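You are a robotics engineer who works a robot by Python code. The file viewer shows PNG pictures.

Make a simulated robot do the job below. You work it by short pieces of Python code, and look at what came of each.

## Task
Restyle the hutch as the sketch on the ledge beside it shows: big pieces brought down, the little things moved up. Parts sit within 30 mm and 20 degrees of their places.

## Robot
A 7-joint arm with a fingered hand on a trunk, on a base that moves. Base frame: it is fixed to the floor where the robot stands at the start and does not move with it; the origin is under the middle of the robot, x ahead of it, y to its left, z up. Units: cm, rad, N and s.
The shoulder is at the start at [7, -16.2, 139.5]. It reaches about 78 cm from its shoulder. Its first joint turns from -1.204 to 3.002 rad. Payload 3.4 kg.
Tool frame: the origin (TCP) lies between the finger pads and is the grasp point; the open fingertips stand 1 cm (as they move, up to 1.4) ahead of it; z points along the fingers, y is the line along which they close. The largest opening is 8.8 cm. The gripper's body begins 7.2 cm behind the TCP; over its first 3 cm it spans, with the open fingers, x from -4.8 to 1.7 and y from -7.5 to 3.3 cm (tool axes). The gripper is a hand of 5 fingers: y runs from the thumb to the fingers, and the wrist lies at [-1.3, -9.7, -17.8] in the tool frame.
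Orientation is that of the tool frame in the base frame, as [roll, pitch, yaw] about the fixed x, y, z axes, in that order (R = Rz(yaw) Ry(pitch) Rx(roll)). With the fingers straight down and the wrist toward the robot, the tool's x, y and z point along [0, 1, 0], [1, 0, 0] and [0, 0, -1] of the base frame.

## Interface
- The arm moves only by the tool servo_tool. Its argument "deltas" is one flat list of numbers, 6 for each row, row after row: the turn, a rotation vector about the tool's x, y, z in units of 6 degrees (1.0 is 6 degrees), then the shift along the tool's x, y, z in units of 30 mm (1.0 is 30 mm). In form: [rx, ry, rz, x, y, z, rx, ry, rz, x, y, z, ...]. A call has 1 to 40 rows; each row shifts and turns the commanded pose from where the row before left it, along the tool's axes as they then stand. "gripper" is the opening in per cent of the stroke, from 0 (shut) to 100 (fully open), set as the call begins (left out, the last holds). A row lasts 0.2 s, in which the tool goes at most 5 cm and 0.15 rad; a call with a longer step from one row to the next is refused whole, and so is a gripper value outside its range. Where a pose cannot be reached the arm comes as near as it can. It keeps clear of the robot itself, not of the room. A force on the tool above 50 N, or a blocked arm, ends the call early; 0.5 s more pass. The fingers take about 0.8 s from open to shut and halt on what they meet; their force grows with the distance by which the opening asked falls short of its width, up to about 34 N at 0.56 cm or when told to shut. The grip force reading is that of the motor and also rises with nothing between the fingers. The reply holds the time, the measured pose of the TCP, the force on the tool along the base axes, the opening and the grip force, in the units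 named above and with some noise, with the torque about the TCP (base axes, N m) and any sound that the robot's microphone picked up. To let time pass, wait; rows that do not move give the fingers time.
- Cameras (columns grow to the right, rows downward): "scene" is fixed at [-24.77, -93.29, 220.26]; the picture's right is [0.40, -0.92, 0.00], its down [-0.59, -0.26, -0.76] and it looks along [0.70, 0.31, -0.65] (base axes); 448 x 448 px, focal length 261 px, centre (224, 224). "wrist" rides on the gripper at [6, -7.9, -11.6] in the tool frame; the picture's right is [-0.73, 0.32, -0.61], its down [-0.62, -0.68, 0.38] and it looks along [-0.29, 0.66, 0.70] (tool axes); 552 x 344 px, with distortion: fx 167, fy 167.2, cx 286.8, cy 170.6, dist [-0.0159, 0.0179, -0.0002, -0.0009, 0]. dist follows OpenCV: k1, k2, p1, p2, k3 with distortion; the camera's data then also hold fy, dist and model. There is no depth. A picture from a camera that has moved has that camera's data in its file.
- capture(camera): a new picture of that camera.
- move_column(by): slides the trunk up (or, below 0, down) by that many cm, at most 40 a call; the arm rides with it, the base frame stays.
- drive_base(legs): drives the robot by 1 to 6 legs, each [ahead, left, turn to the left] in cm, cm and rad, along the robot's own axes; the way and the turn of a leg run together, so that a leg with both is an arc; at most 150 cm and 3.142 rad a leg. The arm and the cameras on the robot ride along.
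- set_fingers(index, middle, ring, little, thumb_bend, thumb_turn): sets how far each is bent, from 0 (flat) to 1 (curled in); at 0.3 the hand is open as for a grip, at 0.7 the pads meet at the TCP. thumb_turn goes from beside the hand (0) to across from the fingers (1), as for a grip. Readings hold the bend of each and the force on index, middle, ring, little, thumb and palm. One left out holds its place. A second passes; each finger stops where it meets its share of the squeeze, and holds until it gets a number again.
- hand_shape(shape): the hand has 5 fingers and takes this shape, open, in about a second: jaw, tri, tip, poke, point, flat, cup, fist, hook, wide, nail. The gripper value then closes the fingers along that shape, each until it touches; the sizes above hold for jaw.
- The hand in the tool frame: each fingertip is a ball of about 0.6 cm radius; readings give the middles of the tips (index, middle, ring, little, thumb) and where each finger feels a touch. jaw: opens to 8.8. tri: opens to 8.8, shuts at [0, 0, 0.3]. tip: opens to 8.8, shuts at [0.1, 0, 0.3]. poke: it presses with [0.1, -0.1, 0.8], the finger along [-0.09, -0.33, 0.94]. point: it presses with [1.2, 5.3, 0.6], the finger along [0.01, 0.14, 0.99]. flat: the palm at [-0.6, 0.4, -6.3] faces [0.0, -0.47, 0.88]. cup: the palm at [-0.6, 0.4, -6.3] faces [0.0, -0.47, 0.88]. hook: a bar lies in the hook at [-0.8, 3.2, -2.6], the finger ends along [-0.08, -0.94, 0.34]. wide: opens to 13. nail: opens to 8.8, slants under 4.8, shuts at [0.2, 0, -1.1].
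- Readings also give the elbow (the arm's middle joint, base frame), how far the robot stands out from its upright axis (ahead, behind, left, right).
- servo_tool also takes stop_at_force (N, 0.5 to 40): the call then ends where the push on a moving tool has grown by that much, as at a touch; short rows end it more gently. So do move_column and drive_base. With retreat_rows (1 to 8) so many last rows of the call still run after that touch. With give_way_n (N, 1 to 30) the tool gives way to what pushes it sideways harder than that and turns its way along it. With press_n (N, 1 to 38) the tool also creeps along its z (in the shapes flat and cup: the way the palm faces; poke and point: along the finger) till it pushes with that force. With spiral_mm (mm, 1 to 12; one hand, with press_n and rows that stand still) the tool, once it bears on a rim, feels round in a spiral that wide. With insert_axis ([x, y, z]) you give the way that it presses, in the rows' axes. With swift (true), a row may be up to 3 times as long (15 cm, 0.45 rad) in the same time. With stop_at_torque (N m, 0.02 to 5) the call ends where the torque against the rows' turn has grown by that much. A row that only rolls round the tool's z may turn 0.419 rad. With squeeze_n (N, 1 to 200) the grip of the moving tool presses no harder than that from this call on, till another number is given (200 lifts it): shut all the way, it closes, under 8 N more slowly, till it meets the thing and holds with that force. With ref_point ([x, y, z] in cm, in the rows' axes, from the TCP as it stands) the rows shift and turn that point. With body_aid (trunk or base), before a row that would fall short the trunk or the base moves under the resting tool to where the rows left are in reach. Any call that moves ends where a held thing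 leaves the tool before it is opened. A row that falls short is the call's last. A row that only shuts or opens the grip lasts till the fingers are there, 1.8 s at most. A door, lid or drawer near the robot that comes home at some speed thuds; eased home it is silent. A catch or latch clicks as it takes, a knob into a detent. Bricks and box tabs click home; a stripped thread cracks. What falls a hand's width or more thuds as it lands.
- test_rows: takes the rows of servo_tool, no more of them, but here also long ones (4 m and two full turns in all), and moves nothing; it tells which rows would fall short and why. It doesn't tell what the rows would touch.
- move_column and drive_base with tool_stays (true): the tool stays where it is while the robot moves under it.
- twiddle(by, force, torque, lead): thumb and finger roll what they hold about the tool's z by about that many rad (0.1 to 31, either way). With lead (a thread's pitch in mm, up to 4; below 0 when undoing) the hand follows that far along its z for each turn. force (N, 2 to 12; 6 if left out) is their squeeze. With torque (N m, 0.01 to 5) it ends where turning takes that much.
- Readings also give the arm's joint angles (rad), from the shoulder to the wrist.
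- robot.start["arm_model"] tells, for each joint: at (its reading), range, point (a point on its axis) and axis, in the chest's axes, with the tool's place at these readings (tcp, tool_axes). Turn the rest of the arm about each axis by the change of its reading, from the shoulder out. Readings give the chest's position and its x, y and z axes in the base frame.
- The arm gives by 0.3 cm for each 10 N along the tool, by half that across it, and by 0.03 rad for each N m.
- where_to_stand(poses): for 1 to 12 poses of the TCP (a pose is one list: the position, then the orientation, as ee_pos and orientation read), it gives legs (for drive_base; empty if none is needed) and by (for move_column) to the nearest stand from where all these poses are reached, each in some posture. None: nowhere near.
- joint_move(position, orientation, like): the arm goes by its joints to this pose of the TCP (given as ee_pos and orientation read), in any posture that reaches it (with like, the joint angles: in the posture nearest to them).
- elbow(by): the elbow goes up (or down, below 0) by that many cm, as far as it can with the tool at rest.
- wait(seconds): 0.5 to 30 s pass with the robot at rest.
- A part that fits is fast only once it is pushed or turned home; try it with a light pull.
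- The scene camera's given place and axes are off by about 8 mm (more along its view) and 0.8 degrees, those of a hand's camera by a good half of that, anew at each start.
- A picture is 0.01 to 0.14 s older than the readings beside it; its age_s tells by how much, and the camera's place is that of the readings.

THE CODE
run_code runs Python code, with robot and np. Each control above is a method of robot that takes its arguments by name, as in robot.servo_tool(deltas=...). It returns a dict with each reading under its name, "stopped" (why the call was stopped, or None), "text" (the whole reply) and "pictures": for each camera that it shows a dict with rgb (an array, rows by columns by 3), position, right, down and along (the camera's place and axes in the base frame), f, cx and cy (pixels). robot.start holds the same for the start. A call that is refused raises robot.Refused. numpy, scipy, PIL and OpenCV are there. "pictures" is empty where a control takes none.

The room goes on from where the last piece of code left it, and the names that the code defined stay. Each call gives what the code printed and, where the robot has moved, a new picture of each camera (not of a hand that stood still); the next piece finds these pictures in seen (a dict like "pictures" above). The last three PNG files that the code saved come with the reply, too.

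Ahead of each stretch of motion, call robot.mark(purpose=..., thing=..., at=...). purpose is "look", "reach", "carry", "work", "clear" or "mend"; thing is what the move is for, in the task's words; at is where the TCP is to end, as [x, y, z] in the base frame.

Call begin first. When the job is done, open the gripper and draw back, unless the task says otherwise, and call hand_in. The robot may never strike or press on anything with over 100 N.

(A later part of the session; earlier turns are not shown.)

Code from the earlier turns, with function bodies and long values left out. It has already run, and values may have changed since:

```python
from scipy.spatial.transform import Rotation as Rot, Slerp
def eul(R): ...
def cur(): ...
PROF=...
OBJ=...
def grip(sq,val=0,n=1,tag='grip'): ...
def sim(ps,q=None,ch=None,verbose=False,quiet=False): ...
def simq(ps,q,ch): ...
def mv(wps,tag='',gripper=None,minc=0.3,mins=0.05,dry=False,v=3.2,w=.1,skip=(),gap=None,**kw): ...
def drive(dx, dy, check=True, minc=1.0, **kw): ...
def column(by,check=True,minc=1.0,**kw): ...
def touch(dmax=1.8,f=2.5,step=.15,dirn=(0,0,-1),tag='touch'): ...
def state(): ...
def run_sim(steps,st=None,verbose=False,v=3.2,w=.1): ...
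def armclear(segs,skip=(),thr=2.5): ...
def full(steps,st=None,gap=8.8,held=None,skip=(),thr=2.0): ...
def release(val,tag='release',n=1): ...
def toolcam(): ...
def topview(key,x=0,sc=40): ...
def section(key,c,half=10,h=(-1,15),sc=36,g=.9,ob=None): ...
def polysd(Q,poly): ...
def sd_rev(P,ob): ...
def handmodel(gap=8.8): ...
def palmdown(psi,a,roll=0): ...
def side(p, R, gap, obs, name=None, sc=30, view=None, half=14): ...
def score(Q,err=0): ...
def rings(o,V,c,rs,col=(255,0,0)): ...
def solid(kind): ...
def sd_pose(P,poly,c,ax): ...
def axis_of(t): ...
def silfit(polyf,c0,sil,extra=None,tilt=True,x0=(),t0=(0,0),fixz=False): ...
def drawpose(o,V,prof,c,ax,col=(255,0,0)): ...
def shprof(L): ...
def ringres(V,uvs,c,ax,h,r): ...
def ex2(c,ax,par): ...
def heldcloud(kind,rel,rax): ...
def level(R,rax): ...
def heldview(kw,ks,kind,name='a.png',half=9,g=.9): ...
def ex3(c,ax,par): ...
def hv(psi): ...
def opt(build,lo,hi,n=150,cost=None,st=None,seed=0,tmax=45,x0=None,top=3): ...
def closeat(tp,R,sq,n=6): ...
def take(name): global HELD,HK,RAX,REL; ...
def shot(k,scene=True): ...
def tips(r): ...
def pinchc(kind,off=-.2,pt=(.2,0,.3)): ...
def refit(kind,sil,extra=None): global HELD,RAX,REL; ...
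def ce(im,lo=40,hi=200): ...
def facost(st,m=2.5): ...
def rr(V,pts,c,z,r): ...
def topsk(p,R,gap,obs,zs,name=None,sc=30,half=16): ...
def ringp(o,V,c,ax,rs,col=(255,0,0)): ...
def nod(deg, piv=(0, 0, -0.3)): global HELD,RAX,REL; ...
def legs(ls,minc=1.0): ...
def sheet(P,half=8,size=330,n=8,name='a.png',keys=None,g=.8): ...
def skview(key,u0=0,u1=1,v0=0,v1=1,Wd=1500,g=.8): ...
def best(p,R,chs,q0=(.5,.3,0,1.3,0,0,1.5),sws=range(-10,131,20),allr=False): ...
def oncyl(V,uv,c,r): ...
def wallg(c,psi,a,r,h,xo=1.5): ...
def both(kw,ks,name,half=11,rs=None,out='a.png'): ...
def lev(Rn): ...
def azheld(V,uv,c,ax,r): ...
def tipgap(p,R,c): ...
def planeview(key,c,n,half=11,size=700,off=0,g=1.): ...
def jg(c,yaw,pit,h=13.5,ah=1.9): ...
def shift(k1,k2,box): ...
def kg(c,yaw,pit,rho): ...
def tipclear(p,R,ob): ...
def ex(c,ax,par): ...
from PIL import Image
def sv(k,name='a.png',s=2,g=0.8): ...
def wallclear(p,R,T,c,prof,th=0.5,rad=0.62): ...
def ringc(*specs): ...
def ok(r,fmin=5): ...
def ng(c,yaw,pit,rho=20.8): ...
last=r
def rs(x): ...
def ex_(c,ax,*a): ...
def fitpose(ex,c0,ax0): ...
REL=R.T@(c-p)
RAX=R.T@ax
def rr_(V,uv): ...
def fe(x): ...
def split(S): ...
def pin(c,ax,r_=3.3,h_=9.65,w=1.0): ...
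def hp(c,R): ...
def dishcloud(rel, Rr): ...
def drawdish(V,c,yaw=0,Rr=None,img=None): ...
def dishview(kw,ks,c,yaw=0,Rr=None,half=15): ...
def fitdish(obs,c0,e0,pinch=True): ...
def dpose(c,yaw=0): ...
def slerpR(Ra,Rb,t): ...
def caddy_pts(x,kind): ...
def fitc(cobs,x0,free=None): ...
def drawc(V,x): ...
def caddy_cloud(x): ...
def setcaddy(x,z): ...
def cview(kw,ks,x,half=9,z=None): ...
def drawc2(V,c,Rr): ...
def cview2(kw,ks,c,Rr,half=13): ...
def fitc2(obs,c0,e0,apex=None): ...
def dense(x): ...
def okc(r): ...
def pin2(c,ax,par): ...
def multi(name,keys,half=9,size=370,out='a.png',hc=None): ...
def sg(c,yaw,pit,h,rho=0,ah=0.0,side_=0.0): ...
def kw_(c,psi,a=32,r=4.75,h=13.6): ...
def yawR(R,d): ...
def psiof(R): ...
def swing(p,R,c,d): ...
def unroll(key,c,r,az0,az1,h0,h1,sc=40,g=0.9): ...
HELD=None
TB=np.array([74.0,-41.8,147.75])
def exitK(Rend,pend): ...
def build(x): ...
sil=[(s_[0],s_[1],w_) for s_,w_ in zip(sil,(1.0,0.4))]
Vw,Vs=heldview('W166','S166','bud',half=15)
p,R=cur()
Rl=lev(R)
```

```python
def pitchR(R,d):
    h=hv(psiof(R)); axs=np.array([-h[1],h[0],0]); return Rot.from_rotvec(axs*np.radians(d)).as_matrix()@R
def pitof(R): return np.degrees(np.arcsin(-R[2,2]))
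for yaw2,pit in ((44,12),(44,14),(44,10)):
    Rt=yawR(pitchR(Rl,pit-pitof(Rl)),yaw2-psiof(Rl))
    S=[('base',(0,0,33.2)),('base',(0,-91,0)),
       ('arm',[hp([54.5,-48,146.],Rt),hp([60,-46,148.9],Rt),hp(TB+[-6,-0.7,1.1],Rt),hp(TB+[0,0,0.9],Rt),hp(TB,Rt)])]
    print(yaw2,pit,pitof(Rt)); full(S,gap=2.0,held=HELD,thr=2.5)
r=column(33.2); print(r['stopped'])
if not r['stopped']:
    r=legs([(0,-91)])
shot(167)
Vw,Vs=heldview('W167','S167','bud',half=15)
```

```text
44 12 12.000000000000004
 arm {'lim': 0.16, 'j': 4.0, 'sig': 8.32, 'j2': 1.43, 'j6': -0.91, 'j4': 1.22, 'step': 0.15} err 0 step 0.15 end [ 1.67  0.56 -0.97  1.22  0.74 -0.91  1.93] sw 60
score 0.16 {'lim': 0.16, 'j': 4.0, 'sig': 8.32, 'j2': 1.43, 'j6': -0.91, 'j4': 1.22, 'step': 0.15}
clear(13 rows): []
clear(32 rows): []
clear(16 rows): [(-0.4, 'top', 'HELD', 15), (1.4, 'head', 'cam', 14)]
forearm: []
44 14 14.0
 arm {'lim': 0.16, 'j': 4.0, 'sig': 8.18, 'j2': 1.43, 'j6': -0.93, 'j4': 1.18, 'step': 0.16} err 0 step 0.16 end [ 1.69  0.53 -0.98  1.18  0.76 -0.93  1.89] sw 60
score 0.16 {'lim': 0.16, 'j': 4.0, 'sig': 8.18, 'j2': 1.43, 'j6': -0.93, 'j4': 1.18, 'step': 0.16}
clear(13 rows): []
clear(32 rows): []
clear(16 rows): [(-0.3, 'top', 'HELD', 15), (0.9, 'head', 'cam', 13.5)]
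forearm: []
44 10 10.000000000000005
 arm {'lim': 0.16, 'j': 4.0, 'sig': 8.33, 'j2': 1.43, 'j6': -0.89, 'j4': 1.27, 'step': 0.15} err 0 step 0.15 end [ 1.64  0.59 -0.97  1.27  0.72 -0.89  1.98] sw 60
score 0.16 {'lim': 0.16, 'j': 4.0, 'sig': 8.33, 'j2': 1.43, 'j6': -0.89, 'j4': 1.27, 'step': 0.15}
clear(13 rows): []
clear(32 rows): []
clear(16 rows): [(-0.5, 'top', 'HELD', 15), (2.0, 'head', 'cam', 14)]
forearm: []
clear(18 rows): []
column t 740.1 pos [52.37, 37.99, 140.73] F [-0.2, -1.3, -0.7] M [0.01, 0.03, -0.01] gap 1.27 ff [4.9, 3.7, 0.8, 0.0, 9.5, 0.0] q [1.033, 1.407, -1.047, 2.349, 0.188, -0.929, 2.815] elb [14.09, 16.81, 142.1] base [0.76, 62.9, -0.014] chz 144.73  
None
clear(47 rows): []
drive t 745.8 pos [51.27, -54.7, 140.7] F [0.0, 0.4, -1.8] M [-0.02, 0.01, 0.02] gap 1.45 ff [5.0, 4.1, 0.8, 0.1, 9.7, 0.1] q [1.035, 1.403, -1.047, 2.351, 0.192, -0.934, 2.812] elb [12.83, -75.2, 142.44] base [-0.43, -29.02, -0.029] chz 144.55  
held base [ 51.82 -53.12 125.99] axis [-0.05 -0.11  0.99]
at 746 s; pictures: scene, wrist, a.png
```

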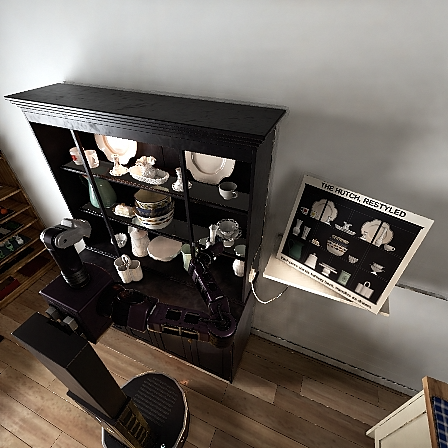

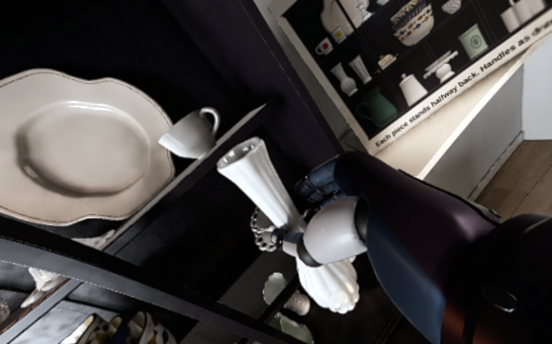

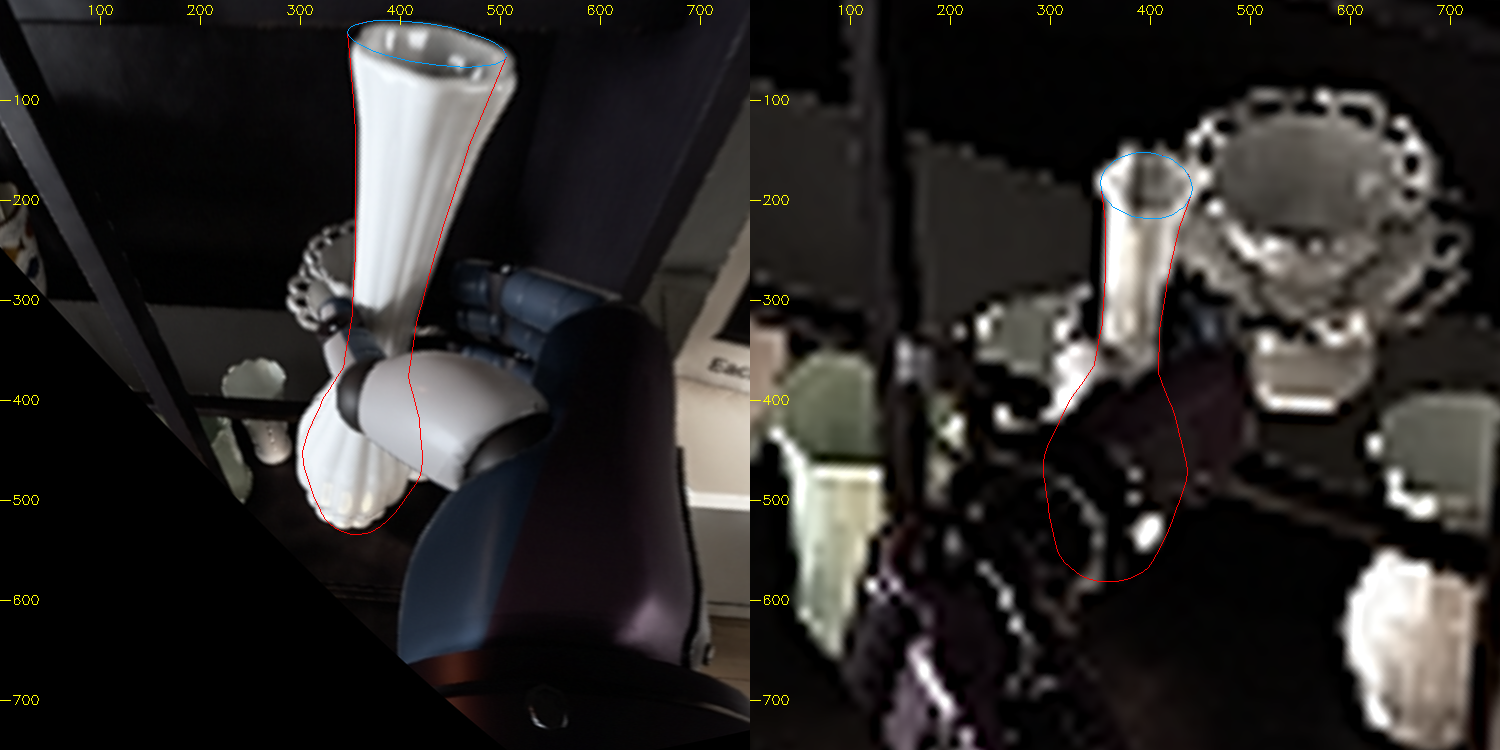

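```python
sil=[(Vw,[(352,100),(358,200),(357,280),(297,455),(305,500),(470,160),(420,290),(400,500),(345,527)],1.0),
     (Vs,[(347,180),(353,280),(440,185),(412,300)],0.4)]
out=refit('bud',sil,ringc((Vw,[(351,52),(385,28),(455,35),(516,74),(470,86),(400,76)],1.7,21.9,1.0)))
print(REL,RAX)
p,R=cur(); Rl=lev(R)
Rt=yawR(pitchR(Rl,12-pitof(Rl)),44-psiof(Rl))
r=mv([hp([54.5,-48.5,145.],Rt),hp([60,-46,149.0],Rt),hp(TB+[-6,-0.7,1.2],Rt),hp(TB+[-1.5,0,1.1],Rt)],'in top',gap=2.0,mins=0.0); print(r['stopped'])
shot(168)
Vw,Vs=heldview('W168','S168','bud',half=15)
```

```text
fit c [ 52.02 -52.69 125.96] axis [-0.08 -0.13  0.99] tilt 8.9 par [] rms 0.12
[-14.04  -1.08   4.85] [ 0.94  0.05 -0.35]
clear(15 rows): [(0.6, 'top', 'HELD', 13.5), (1.3, 'head', 'cam', 14)]
  joints 0.15 {'lim': 0.15, 'j': 4.0, 'sig': 8.33, 'j2': 1.45, 'j6': -0.93, 'j4': 1.23, 'step': 0.14} step 0.14
in top t 749.2 pos [71.51, -43.2, 163.62] F [0.3, 0.3, -1.2] M [-0.03, 0.0, 0.0] gap 1.51 ff [4.2, 4.3, 0.8, 0.0, 9.3, 0.1] q [1.712, 0.517, -1.002, 1.215, 0.749, -0.93, 1.948] elb [33.36, -58.95, 150.46] base [-0.43, -28.98, -0.029] chz 144.74  
None
held base [ 72.62 -41.79 148.84] axis [-0.1  -0.1   0.99]
at 749 s; pictures: scene, wrist, a.png
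```

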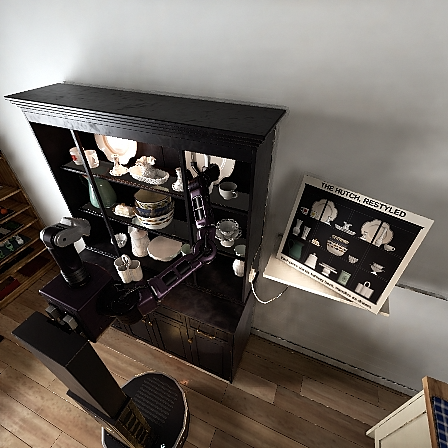

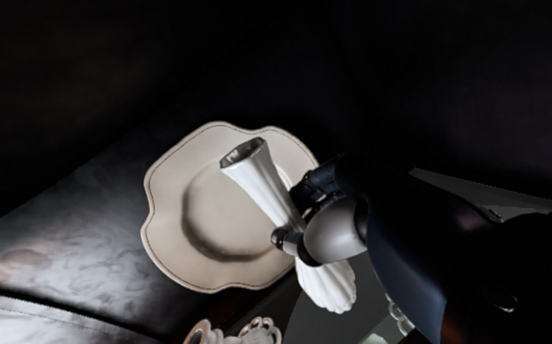

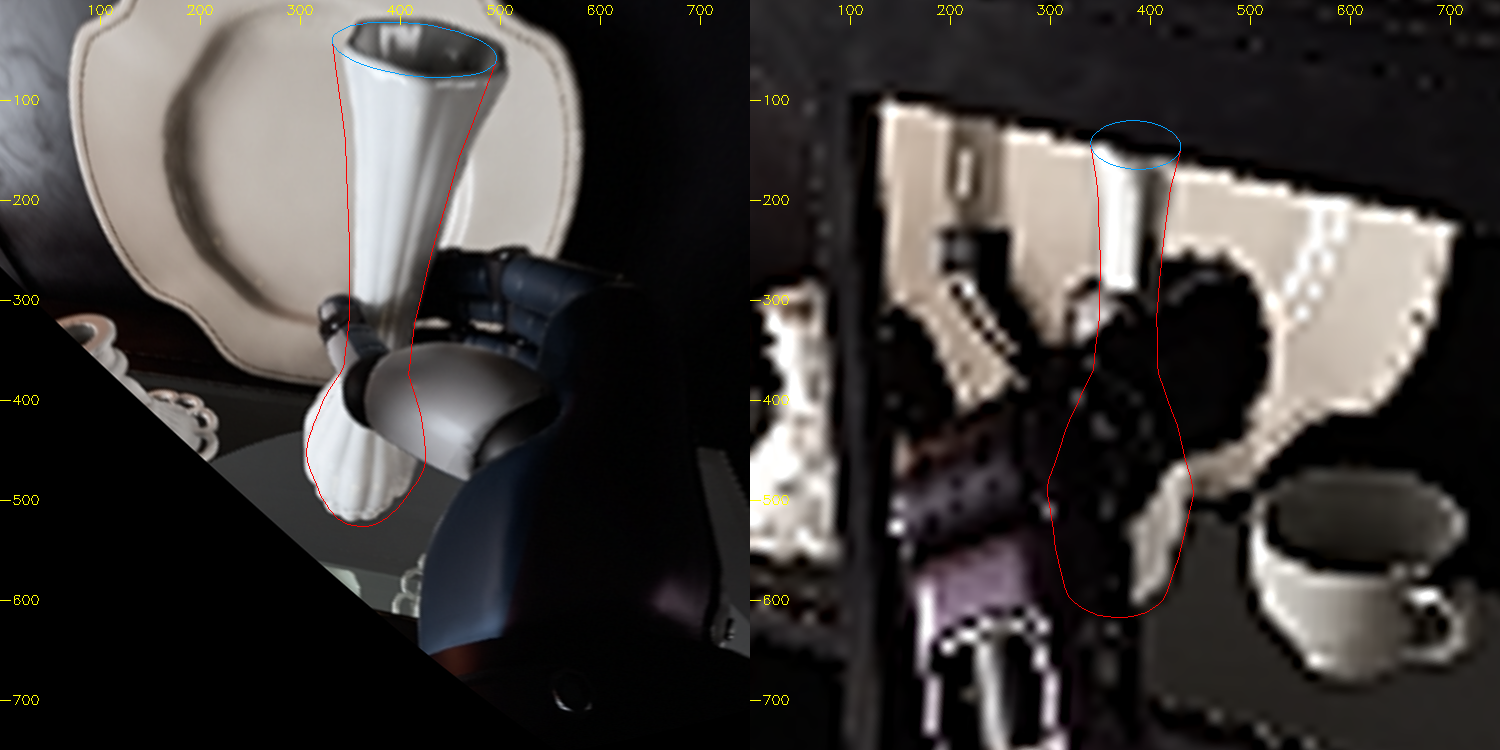

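```python
sil=[(Vw,[(346,100),(352,200),(353,280),(304,440),(312,490),(468,160),(420,290),(400,495),(355,520)],1.0),
     (Vs,[(347,180),(350,280),(442,490),(410,590)],0.3)]
out=refit('bud',sil,ringc((Vw,[(342,50),(380,25),(450,30),(507,70),(465,86),(395,76)],1.7,21.9,1.0)))
p,R=cur(); c=p+R@REL; ax=R@RAX
Rl=lev(R); Rt=yawR(pitchR(Rl,14-pitof(Rl)),44-psiof(Rl))
r=mv([hp(TB+[-0.2,0,0.9],Rt)],'over',gap=2.0,mins=0.0,minc=0.0)
r=touch(1.6,f=1.8,step=0.12)
p,R=cur(); print(p+R@REL,R@RAX)
shot(169)
Vw,Vs=heldview('W169','S169','bud',half=15)
```

```text
fit c [ 72.81 -41.39 148.89] axis [-0.12 -0.12  0.98] tilt 10.0 par [] rms 0.07
clear(3 rows): [(0.4, 'top', 'HELD', 2), (0.5, 'head', 'cam', 2)]
  joints 0.29 {'lim': 0.48, 'j': 6.0, 'sig': 7.91, 'j2': 0.55, 'j6': -0.92, 'j4': 1.14, 'step': 0.04} step 0.04
over t 750.9 pos [72.72, -43.0, 163.47] F [-1.0, -1.0, -2.4] M [0.02, -0.01, 0.0] gap 1.51 ff [4.2, 4.3, 0.8, 0.1, 9.1, 0.1] q [1.731, 0.475, -1.011, 1.122, 0.771, -0.909, 1.883] elb [33.94, -57.81, 150.88] base [-0.43, -28.98, -0.029] chz 144.74  
touch t 752.9 pos [72.68, -42.97, 162.85] F [0.3, 0.1, -1.0] M [-0.04, -0.02, 0.01] gap 1.51 ff [4.3, 4.3, 0.8, 0.0, 9.5, 0.1] q [1.714, 0.483, -1.009, 1.141, 0.759, -0.908, 1.894] elb [33.9, -58.1, 150.18] base [-0.43, -28.98, -0.029] chz 144.74 STOP stopped in row 7: the force on the tool changed by as much as was asked; the commanded pose now lies on the row's line, as far along as the tool got
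[ 73.75 -41.54 148.06] [-0.11 -0.1   0.99]
held base [ 73.75 -41.54 148.06] axis [-0.11 -0.1   0.99]
at 753 s; pictures: scene, wrist, a.png
```

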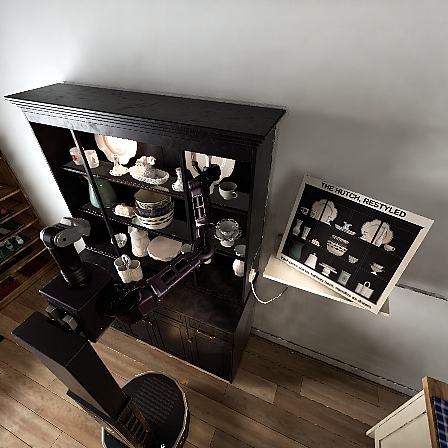

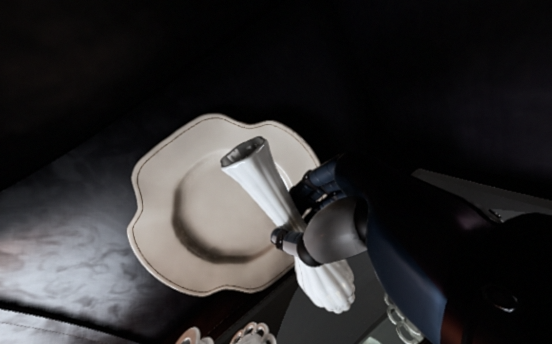

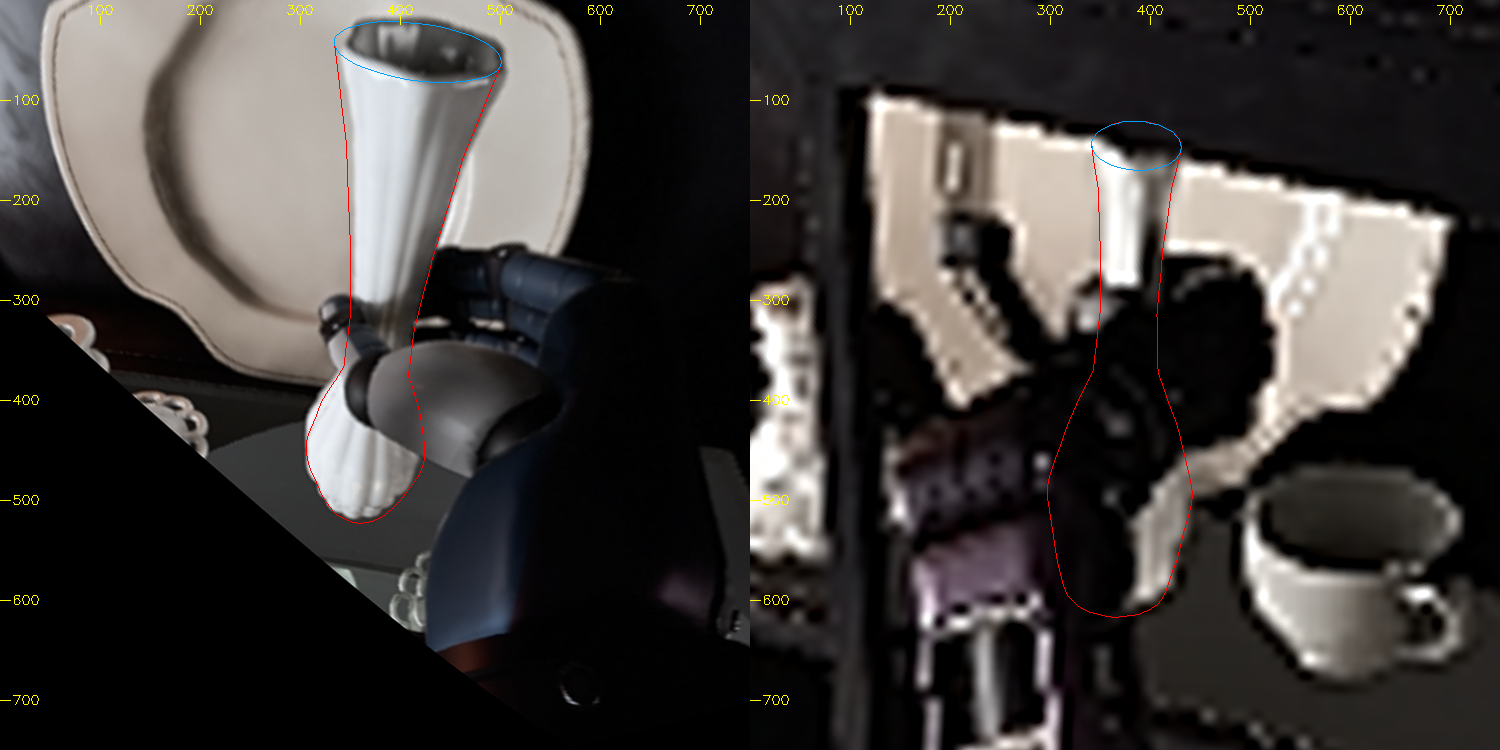

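```python
p,R=cur(); ax=R@RAX
d=np.array([-ax[0]*14.8,-ax[1]*14.8,-0.35])
R2=pitchR(R,2)
r=mv([(p+[0,0,-0.12]+d*0.15,R,0.3),(p+d,R2,0.45)],'upright',gap=2.0,mins=0.0,minc=-1)
shot(170)
OBJ['bud']=('bud',73.75,-41.54,147.75)
Vw,Vs=both('W170','S170','bud',half=15)
del OBJ['bud']
tips(last)
```

```text
clear(8 rows): [(-0.5, 'top', 'HELD', 5), (0.9, 'head', 'cam', 7)]
  joints 0.28 {'lim': 0.49, 'j': 6.0, 'sig': 7.44, 'j2': 0.53, 'j6': -0.91, 'j4': 1.05, 'step': 0.05} step 0.05
upright t 754.9 pos [74.16, -41.54, 162.67] F [0.8, 0.6, 3.5] M [-0.06, 0.03, 0.0] gap 1.55 ff [4.4, 4.2, 1.6, 0.1, 9.7, 0.0] q [1.742, 0.403, -1.021, 1.012, 0.778, -0.894, 1.824] elb [34.91, -55.66, 151.38] base [-0.43, -28.98, -0.029] chz 144.82  
   [[0.65, 1.26, 0.28], [-0.87, 1.24, 0.28], [-2.37, 1.11, 0.01], [-3.49, 0.95, -0.92], [0.0, -1.56, 0.21]] [[0.49, 1.05, 0.02], [-0.94, 0.93, 0.24], [-2.27, 0.86, 0.17], None, [0.01, -1.22, 0.22]] mean None gf 9.5
at 755 s; pictures: scene, wrist, a.png
```

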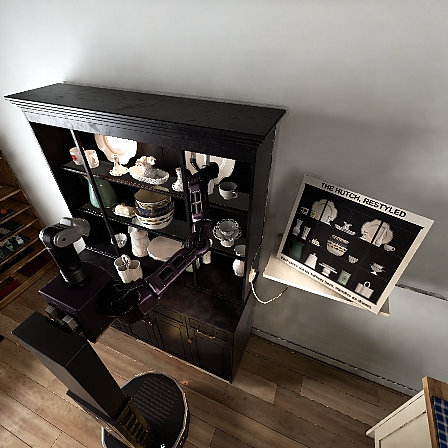

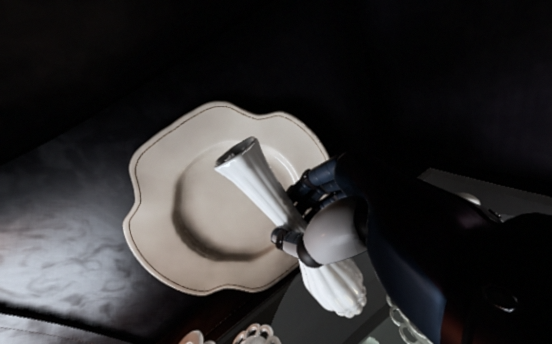

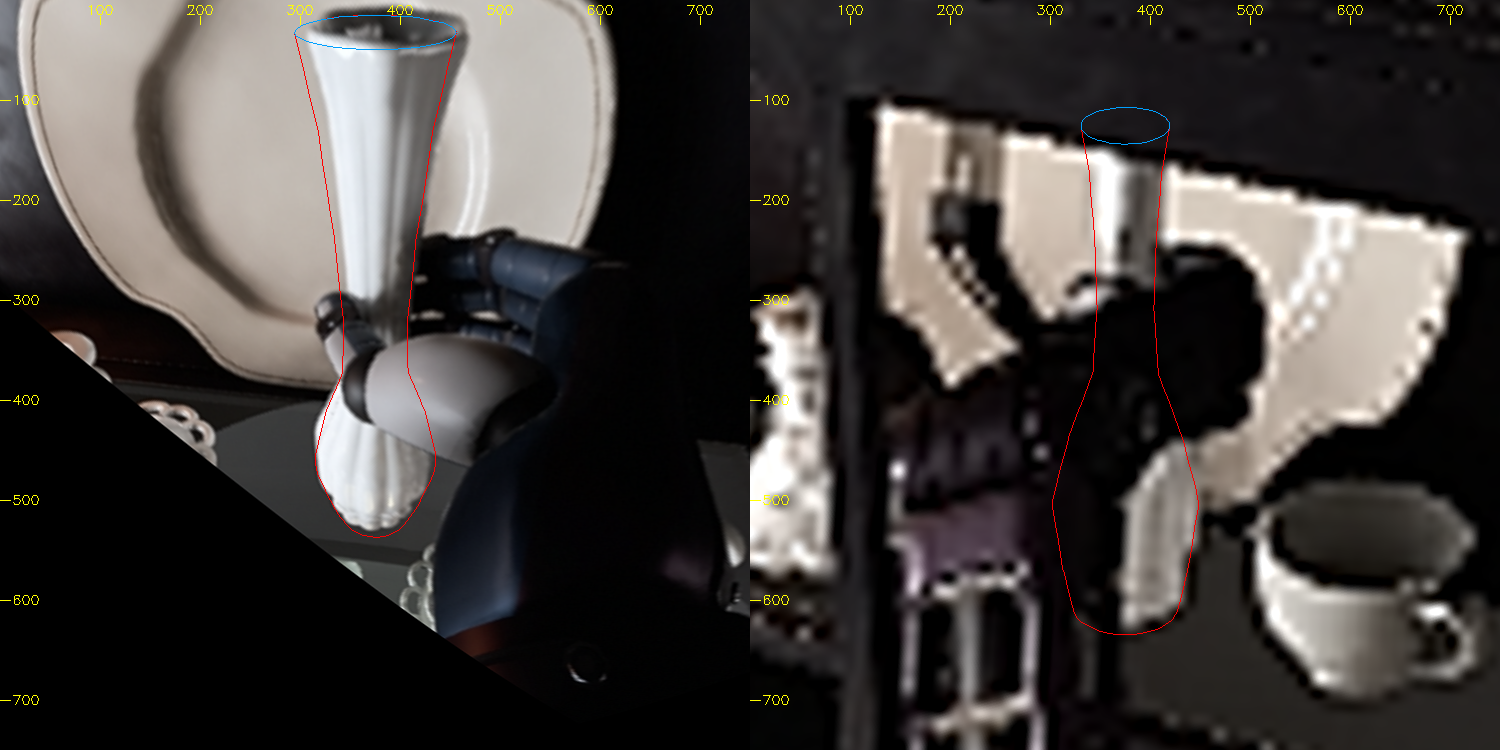

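```python
robot.mark(purpose='clear',thing='bud vase',at=[52,-50,150])
r=release(26); r=release(66)
HELD=None; TBf=np.array([73.9,-41.55,147.75]); OBJ['bud']=('bud',TBf[0],TBf[1],147.75)
shot(171)
Vw,Vs=both('W171','S171','bud',half=15)
Image.open('a.png').save('b.png')
multi('bowl',['W162','W163','W17','S162'],half=8,size=370)
print(wallg(np.array([70.1,29.9,86.2]),-10,38,5.0,5.0,1.4))
```

```text
release t 756.3 pos [74.15, -41.57, 162.69] F [0.9, 0.2, 0.0] M [0.0, 0.03, 0.0] gap 2.09 ff [0.0, 0.1, 0.0, 0.0, 0.0, 0.0] q [1.742, 0.405, -1.019, 1.018, 0.778, -0.897, 1.827] elb [34.91, -55.66, 151.38] base [-0.43, -28.98, -0.029] chz 144.79  
release t 757.2 pos [74.16, -41.55, 162.69] F [-0.2, -0.5, -0.6] M [-0.01, 0.01, -0.03] gap 5.79 ff [0.0, 0.0, 0.0, 0.0, 0.1, 0.0] q [1.742, 0.405, -1.019, 1.018, 0.778, -0.897, 1.827] elb [34.91, -55.66, 151.38] base [-0.43, -28.98, -0.029] chz 144.79  
(array([65.42, 32.15, 91.2 ]), array([[ 0.17,  0.78,  0.61],
       [ 0.98, -0.14, -0.11],
       [ 0.  ,  0.62, -0.79]]))
at 757 s; pictures: scene, wrist, b.png, a.png
```

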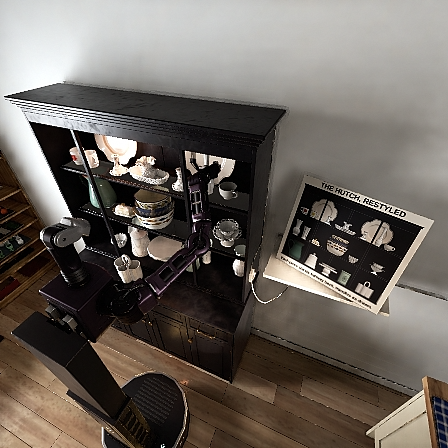

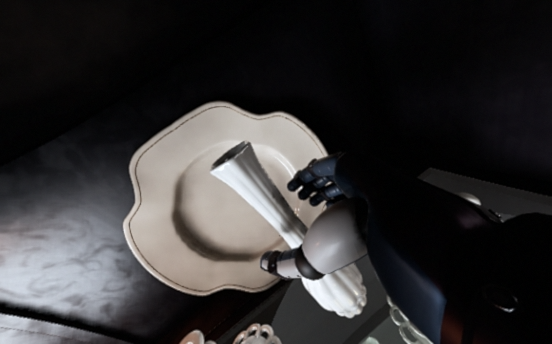

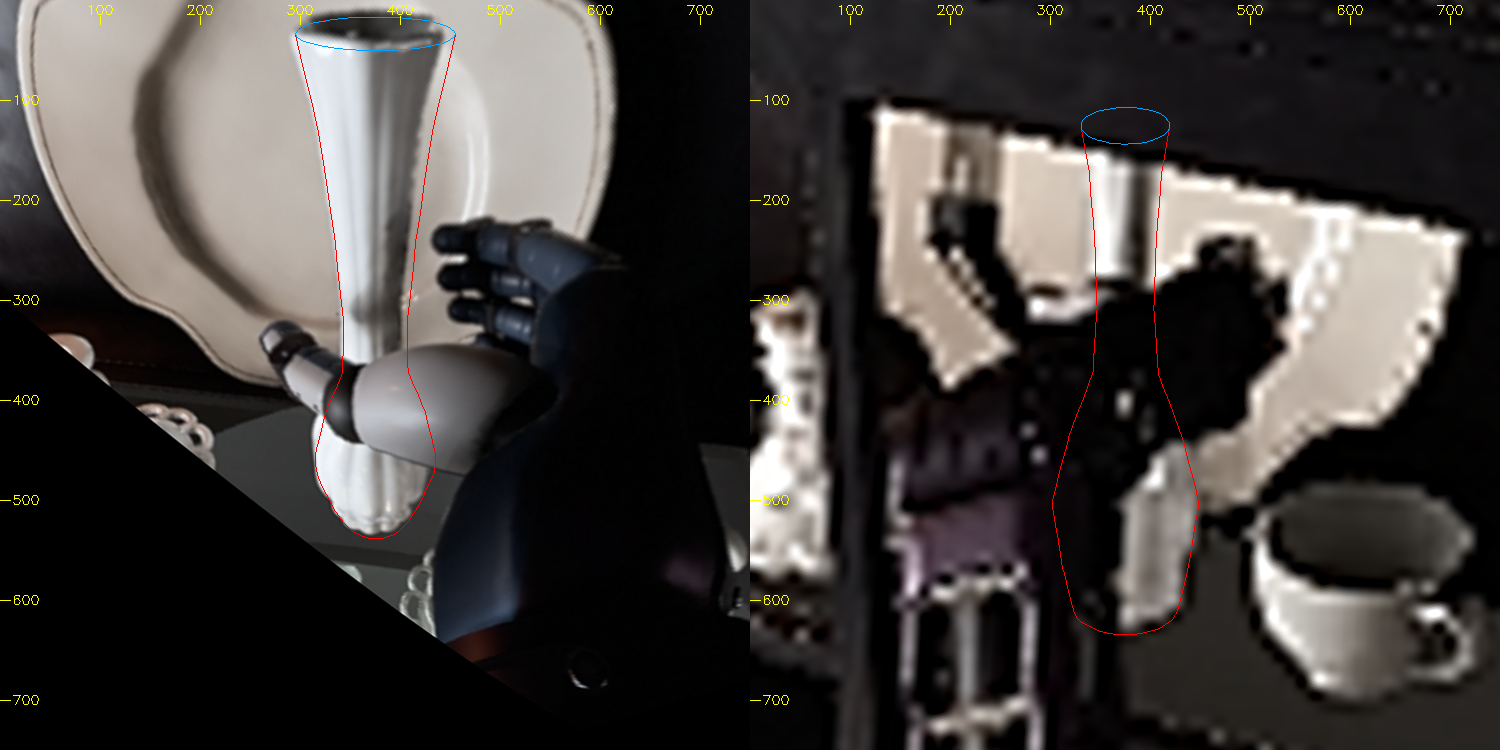

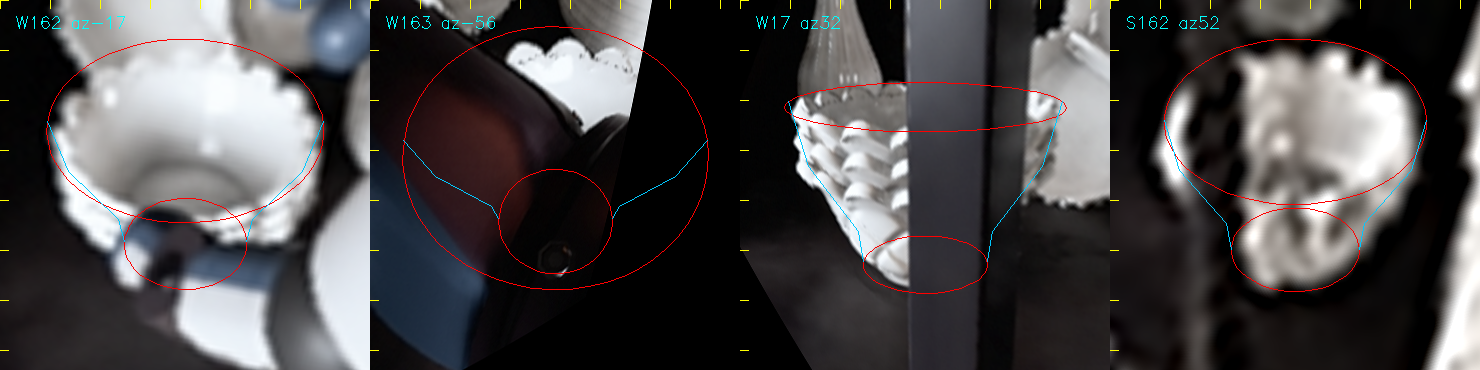

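```python
PROF['bowl']=[(0,2.9),(1.2,3.7),(2.6,4.7),(4.5,5.4),(7.0,5.4)]
BW=np.array([70.1,29.9,86.2]); TW=np.array([73.9,-27,116.8])
p,R=cur(); Rx=pitchR(R,-5)
def build(x):
    fr,ez,el,dx,dy,dz,psi,a,dz2,dx2,dy2,psi2=x
    g,Rg=wallg(BW,psi,a,4.9,4.6,1.6); t,Rt=wallg(TW,psi2,a,4.9,4.6,1.6)
    Re_=slerpR(Rx,Rg,fr)
    S=[('arm',[(p-5*hv(44),Rx),(np.array([58,-50,161.]),Rx),(np.array([52,-51,ez]),Re_)]),('elbow',el),('base',(dx,dy,0)),('base',(0,0,dz)),
       ('arm',[(g+[-5,1,6],Rg),(g+[0,0,4],Rg),(g,Rg),(g+[0,1,2],Rg),(g+[-6,3.5,2.5],Rg),(np.array([50,35,100]),Rg)]),
       ('base',(0,0,dz2)),('base',(dx2,dy2,0)),('arm',[(t+[-10,1,2],Rt),(t+[0,0,1],Rt),(t,Rt)])]
    return S
res=opt(build,[0.3,128,0,-4,75,-40,-25,30,22,-4,-70,-25],[1,150,14,5,98,-22,0,42,36,5,-52,0],n=500,tmax=70,cost=lambda x,s:0.004*abs(x[3])+0.004*abs(x[9])+(0.04 if x[2]>0.5 else 0))
```

```text
0.129 [  0.5 150.    7.1  -0.3  89.9 -30.8  -1.5  31.6  36.    0.5 -65.2  -4.1] 0.17 {'lim': 0.18, 'j': 4.0, 'sig': 7.17, 'j2': 1.33, 'j6': -0.55, 'j4': 1.02, 'step': 0.16} [ 1.53  0.61 -2.22  1.34 -0.05 -0.72  2.16]
0.126 [  0.6 150.    7.3  -0.8  88.9 -26.5  -1.5  37.5  28.1  -0.1 -61.9  -3.1] 0.17 {'lim': 0.21, 'j': 3.0, 'sig': 7.17, 'j2': 1.32, 'j6': -0.67, 'j4': 1.02, 'step': 0.16} [ 1.57  0.68 -2.21  1.35 -0.2  -0.7   2.24]
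0.125 [  0.8 150.    7.6   0.   87.9 -27.4  -0.   37.3  30.8   0.7 -64.1  -7.6] 0.17 {'lim': 0.17, 'j': 4.0, 'sig': 7.17, 'j2': 1.29, 'j6': -0.66, 'j4': 1.02, 'step': 0.16} [ 1.5   0.61 -2.14  1.42 -0.1  -0.91  2.14]
281 tries
at 757 s; pictures: none, as the robot has not moved
```

```python
for el in (0,7):
    x=[0.8,146,el,0,89,-30,-6,35,32,0,-64,-6]
    S=build(x)
    if el==0: S=[s_ for s_ in S if s_[0]!='elbow']
    print('el',el); sc,s2=run_sim(S,state(),True); print(sc)
S=build([0.8,146,7,0,89,-30,-6,35,32,0,-64,-6])
full(S[:5],gap=5,skip=('o:bowl',))
```

```text
el 0
 arm {'lim': 0.13, 'j': 6.0, 'sig': 7.17, 'j2': 1.22, 'j6': -0.9, 'j4': 1.02, 'step': 0.16} err 0 step 0.16 end [ 1.54  1.22 -1.13  2.29  0.7  -1.29  1.42] sw 76
 arm {'lim': 0.13, 'j': 6.0, 'sig': 9.47, 'j2': 1.33, 'j6': -0.73, 'j4': 1.62, 'step': 0.15} err 0 step 0.15 end [ 1.12  1.33 -1.32  2.38  0.11 -1.15  1.49] sw 91
 arm {'lim': 0.13, 'j': 4.0, 'sig': 10.34, 'j2': 1.33, 'j6': -0.78, 'j4': 1.41, 'step': 0.16} err 0 step 0.16 end [ 1.11  0.72 -1.39  1.41 -0.06 -0.78  1.51] sw 84
(0.1279599034579475, {'lim': 0.13, 'j': 6.0, 'sig': 7.17, 'j2': 1.33, 'j6': -0.73, 'j4': 1.02, 'step': 0.16})
el 7
 arm {'lim': 0.13, 'j': 6.0, 'sig': 7.17, 'j2': 1.22, 'j6': -0.9, 'j4': 1.02, 'step': 0.16} err 0 step 0.16 end [ 1.54  1.22 -1.13  2.29  0.7  -1.29  1.42] sw 76
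 elbow [ 2.31  1.21 -2.03  2.29  0.69 -1.09  1.67] sw 94
 arm {'lim': 0.13, 'j': 4.0, 'sig': 9.67, 'j2': 1.29, 'j6': -0.74, 'j4': 1.62, 'step': 0.15} err 0 step 0.15 end [ 1.9   1.29 -2.2   2.38  0.05 -1.13  1.74] sw 104
 arm {'lim': 0.13, 'j': 4.0, 'sig': 9.67, 'j2': 1.29, 'j6': -0.8, 'j4': 1.41, 'step': 0.16} err 0 step 0.16 end [ 1.54  0.66 -2.13  1.41 -0.04 -0.8   2.07] sw 117
(0.1279599034579475, {'lim': 0.13, 'j': 6.0, 'sig': 7.17, 'j2': 1.29, 'j6': -0.74, 'j4': 1.02, 'step': 0.16})
 arm {'lim': 0.13, 'j': 6.0, 'sig': 7.17, 'j2': 1.22, 'j6': -0.9, 'j4': 1.02, 'step': 0.16} err 0 step 0.16 end [ 1.54  1.22 -1.13  2.29  0.7  -1.29  1.42] sw 76
 elbow [ 2.31  1.21 -2.03  2.29  0.69 -1.09  1.67] sw 94
 arm {'lim': 0.13, 'j': 4.0, 'sig': 9.67, 'j2': 1.29, 'j6': -0.74, 'j4': 1.62, 'step': 0.15} err 0 step 0.15 end [ 1.9   1.29 -2.2   2.38  0.05 -1.13  1.74] sw 104
score 0.13 {'lim': 0.13, 'j': 6.0, 'sig': 7.17, 'j2': 1.29, 'j6': -0.74, 'j4': 1.02, 'step': 0.16}
clear(19 rows): [(1.0, 'head', 'cam', 0), (1.2, 'o:bud', 'thumb', 0)]
clear(31 rows): []
clear(12 rows): []
clear(18 rows): []
forearm: []
at 757 s; pictures: none, as the robot has not moved
```

```python
S=[s_ for s_ in build([0.8,146,0,0,89,-30,-6,35,32,0,-64,-6]) if s_[0]!='elbow']
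r=mv(S[0][1],'exit bud',gap=5.8,mins=0.0)
g,Rg=wallg(BW,-6,35,4.9,4.6,1.6)
robot.mark(purpose='reach',thing='small hobnail bowl',at=[float(v) for v in g])
r=legs([(0.5,89)])
r=column(-30)
shot(172)
r=mv([(g+[-4,0.8,6.5],Rg)],'pre bowl',gripper=44,gap=3.9,mins=0.0)
shot(173)
multi('bowl',['W172','W173','S173'],half=8,size=500)
Image.open('a.png').save('b.png')
multi('bud',['S173'],half=15,size=400)
```

```text
clear(19 rows): [(1.0, 'head', 'cam', 0)]
  joints 0.13 {'lim': 0.13, 'j': 6.0, 'sig': 7.17, 'j2': 1.22, 'j6': -0.9, 'j4': 1.02, 'step': 0.16} step 0.16
exit bud t 761.8 pos [51.94, -51.07, 145.7] F [-0.9, -1.1, 0.1] M [-0.04, 0.0, -0.01] gap 5.82 ff [0.0, 0.1, 0.0, 0.0, 0.1, 0.1] q [1.52, 1.164, -1.127, 2.272, 0.686, -1.293, 1.419] elb [20.38, -73.1, 145.33] base [-0.43, -28.98, -0.029] chz 145.07  
clear(46 rows): []
drive t 766.7 pos [52.08, 38.75, 145.82] F [-0.6, -1.1, -0.8] M [0.02, 0.02, -0.04] gap 5.82 ff [0.0, 0.0, 0.0, 0.0, 0.1, 0.0] q [1.52, 1.164, -1.126, 2.271, 0.686, -1.292, 1.419] elb [20.67, 16.28, 145.4] base [-0.11, 60.49, -0.023] chz 145.05  
clear(17 rows): []
column t 770.6 pos [52.23, 38.85, 115.96] F [-0.2, -0.9, 0.3] M [0.0, 0.01, -0.04] gap 5.82 ff [0.0, 0.0, 0.0, 0.0, 0.0, 0.1] q [1.536, 1.162, -1.136, 2.267, 0.691, -1.292, 1.419] elb [20.46, 16.51, 115.88] base [-0.1, 60.49, -0.023] chz 114.88  
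clear(9 rows): []
  joints 0.12 {'lim': 0.12, 'j': 6.0, 'sig': 10.03, 'j2': 1.2, 'j6': -0.86, 'j4': 1.85, 'step': 0.08} step 0.08
pre bowl t 772.9 pos [61.3, 32.84, 96.97] F [-0.7, -0.5, 0.2] M [-0.03, -0.01, -0.02] gap 3.85 ff [0.1, 0.0, 0.0, 0.0, 0.0, 0.0] q [1.161, 1.068, -1.337, 1.845, 0.136, -0.864, 1.386] elb [22.02, 17.99, 108.85] base [-0.1, 60.49, -0.023] chz 114.93
at 773 s; pictures: scene, wrist, b.png, a.png
```

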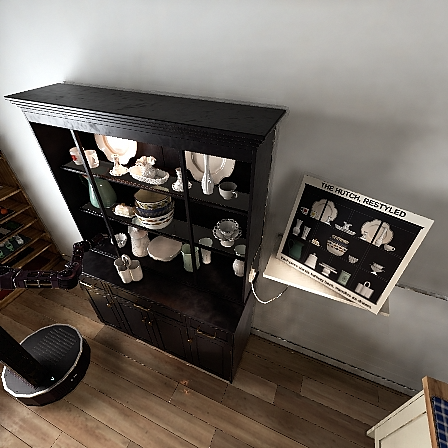

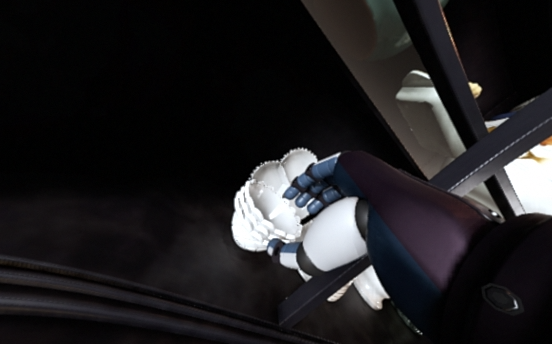

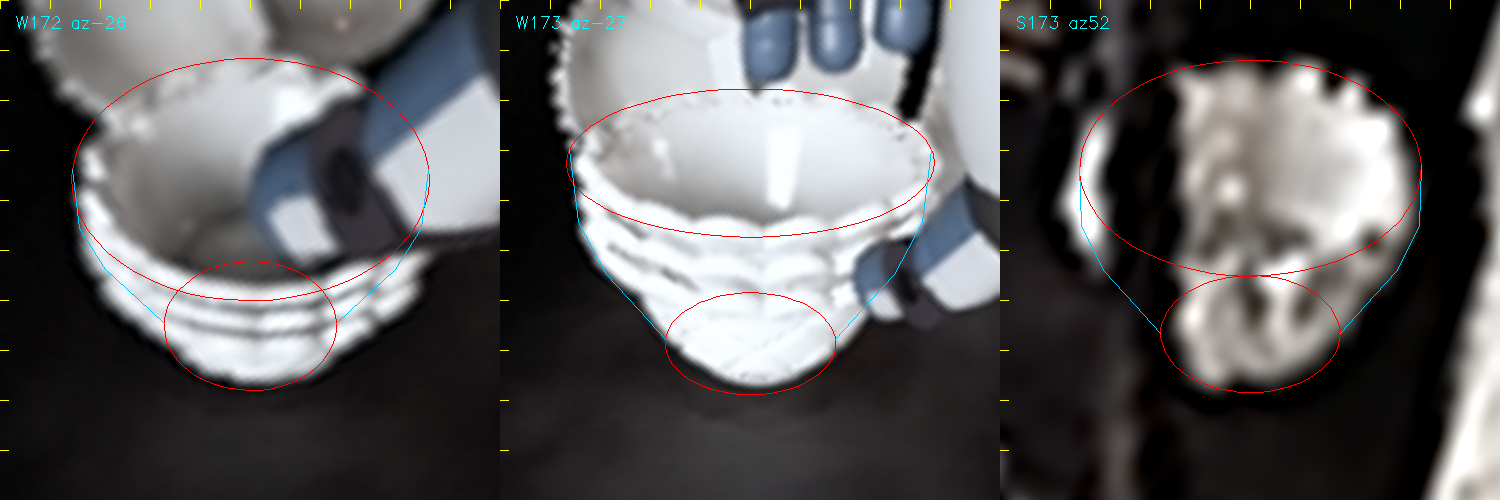

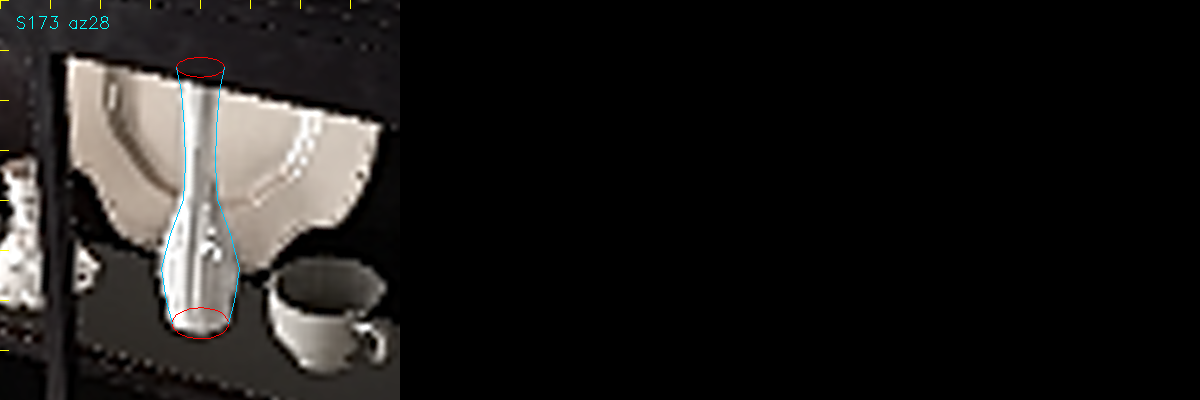

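```python
PROF['bowl']=[(0,2.7),(1.2,3.5),(2.6,4.6),(4.5,5.3),(7.2,5.2)]
BW=np.array([70.15,29.9,86.2]); OBJ['bowl']=('bowl',BW[0],BW[1],86.2)
g,Rg=wallg(BW,-6,33,4.55,4.9,1.7)
r=mv([(g+[-0.2,0,4.3],Rg),(g,Rg,1.5)],'down',gap=3.9,skip=('o:bowl',),mins=0.0)
r=closeat(g,Rg,14,n=7)
r=grip(14,n=2)
take('bowl'); HK='bowl'
shot(174)
Vw,Vs=heldview('W174','S174','bowl',half=9)
```

```text
clear(7 rows): []
  joints 0.23 {'lim': 0.55, 'j': 6.0, 'sig': 9.15, 'j2': 1.08, 'j6': -0.69, 'j4': 1.54, 'step': 0.1} step 0.1
down t 774.7 pos [65.78, 31.94, 91.18] F [0.8, 0.8, -0.2] M [0.03, 0.01, -0.01] gap 3.85 ff [0.0, 0.0, 0.1, 0.0, 0.1, 0.0] q [1.1, 0.918, -1.353, 1.524, 0.059, -0.681, 1.419] elb [25.12, 20.84, 106.11] base [-0.1, 60.49, -0.023] chz 115.0  
close t 777.5 pos [65.74, 32.12, 91.0] F [1.0, 0.1, -0.2] M [-0.02, -0.03, 0.01] gap 0.75 ff [5.7, 4.8, 2.1, 0.4, 12.3, 0.0] q [1.105, 0.913, -1.358, 1.525, 0.065, -0.691, 1.407] elb [25.17, 21.04, 105.99] base [-0.1, 60.49, -0.023] chz 115.0  
   [[0.51, 1.15, 0.25], [-0.96, 0.47, 0.41], [-2.29, 0.44, -0.01], [-3.48, 1.25, -1.01], [0.05, -1.01, 0.23]] [[0.67, 0.94, 0.26], [-0.8, 0.14, 0.28], [-2.29, 0.09, 0.04], [-3.74, 0.61, -0.92], [0.0, -0.59, 0.09]] [0.75, -0.25, 0.59] 14.4
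grip t 778.2 pos [65.69, 32.12, 91.0] F [2.2, -0.7, -0.9] M [-0.02, 0.02, -0.01] gap 0.76 ff [5.3, 5.1, 2.3, 0.6, 12.6, 0.0] q [1.103, 0.915, -1.358, 1.529, 0.065, -0.693, 1.407] elb [25.05, 20.83, 106.2] base [-0.1, 60.49, -0.023] chz 115.0  
  gf 14.3 tips [[0.51, 1.15, 0.25], [-0.95, 0.45, 0.45], [-2.29, 0.44, -0.01], [-3.4, 1.07, -1.0], [0.05, -1.01, 0.23]] [('touch', [[0.7, 0.96, 0.23], [-0.76, 0.21, 0.33], [-2.3, 0.06, -0.04], [-3.71, 0.63, -0.97], [-0.02, -0.61, 0.1]])]
held base [70.15 29.9  86.2 ] axis [-0. -0.  1.]
at 779 s; pictures: scene, wrist, a.png
```

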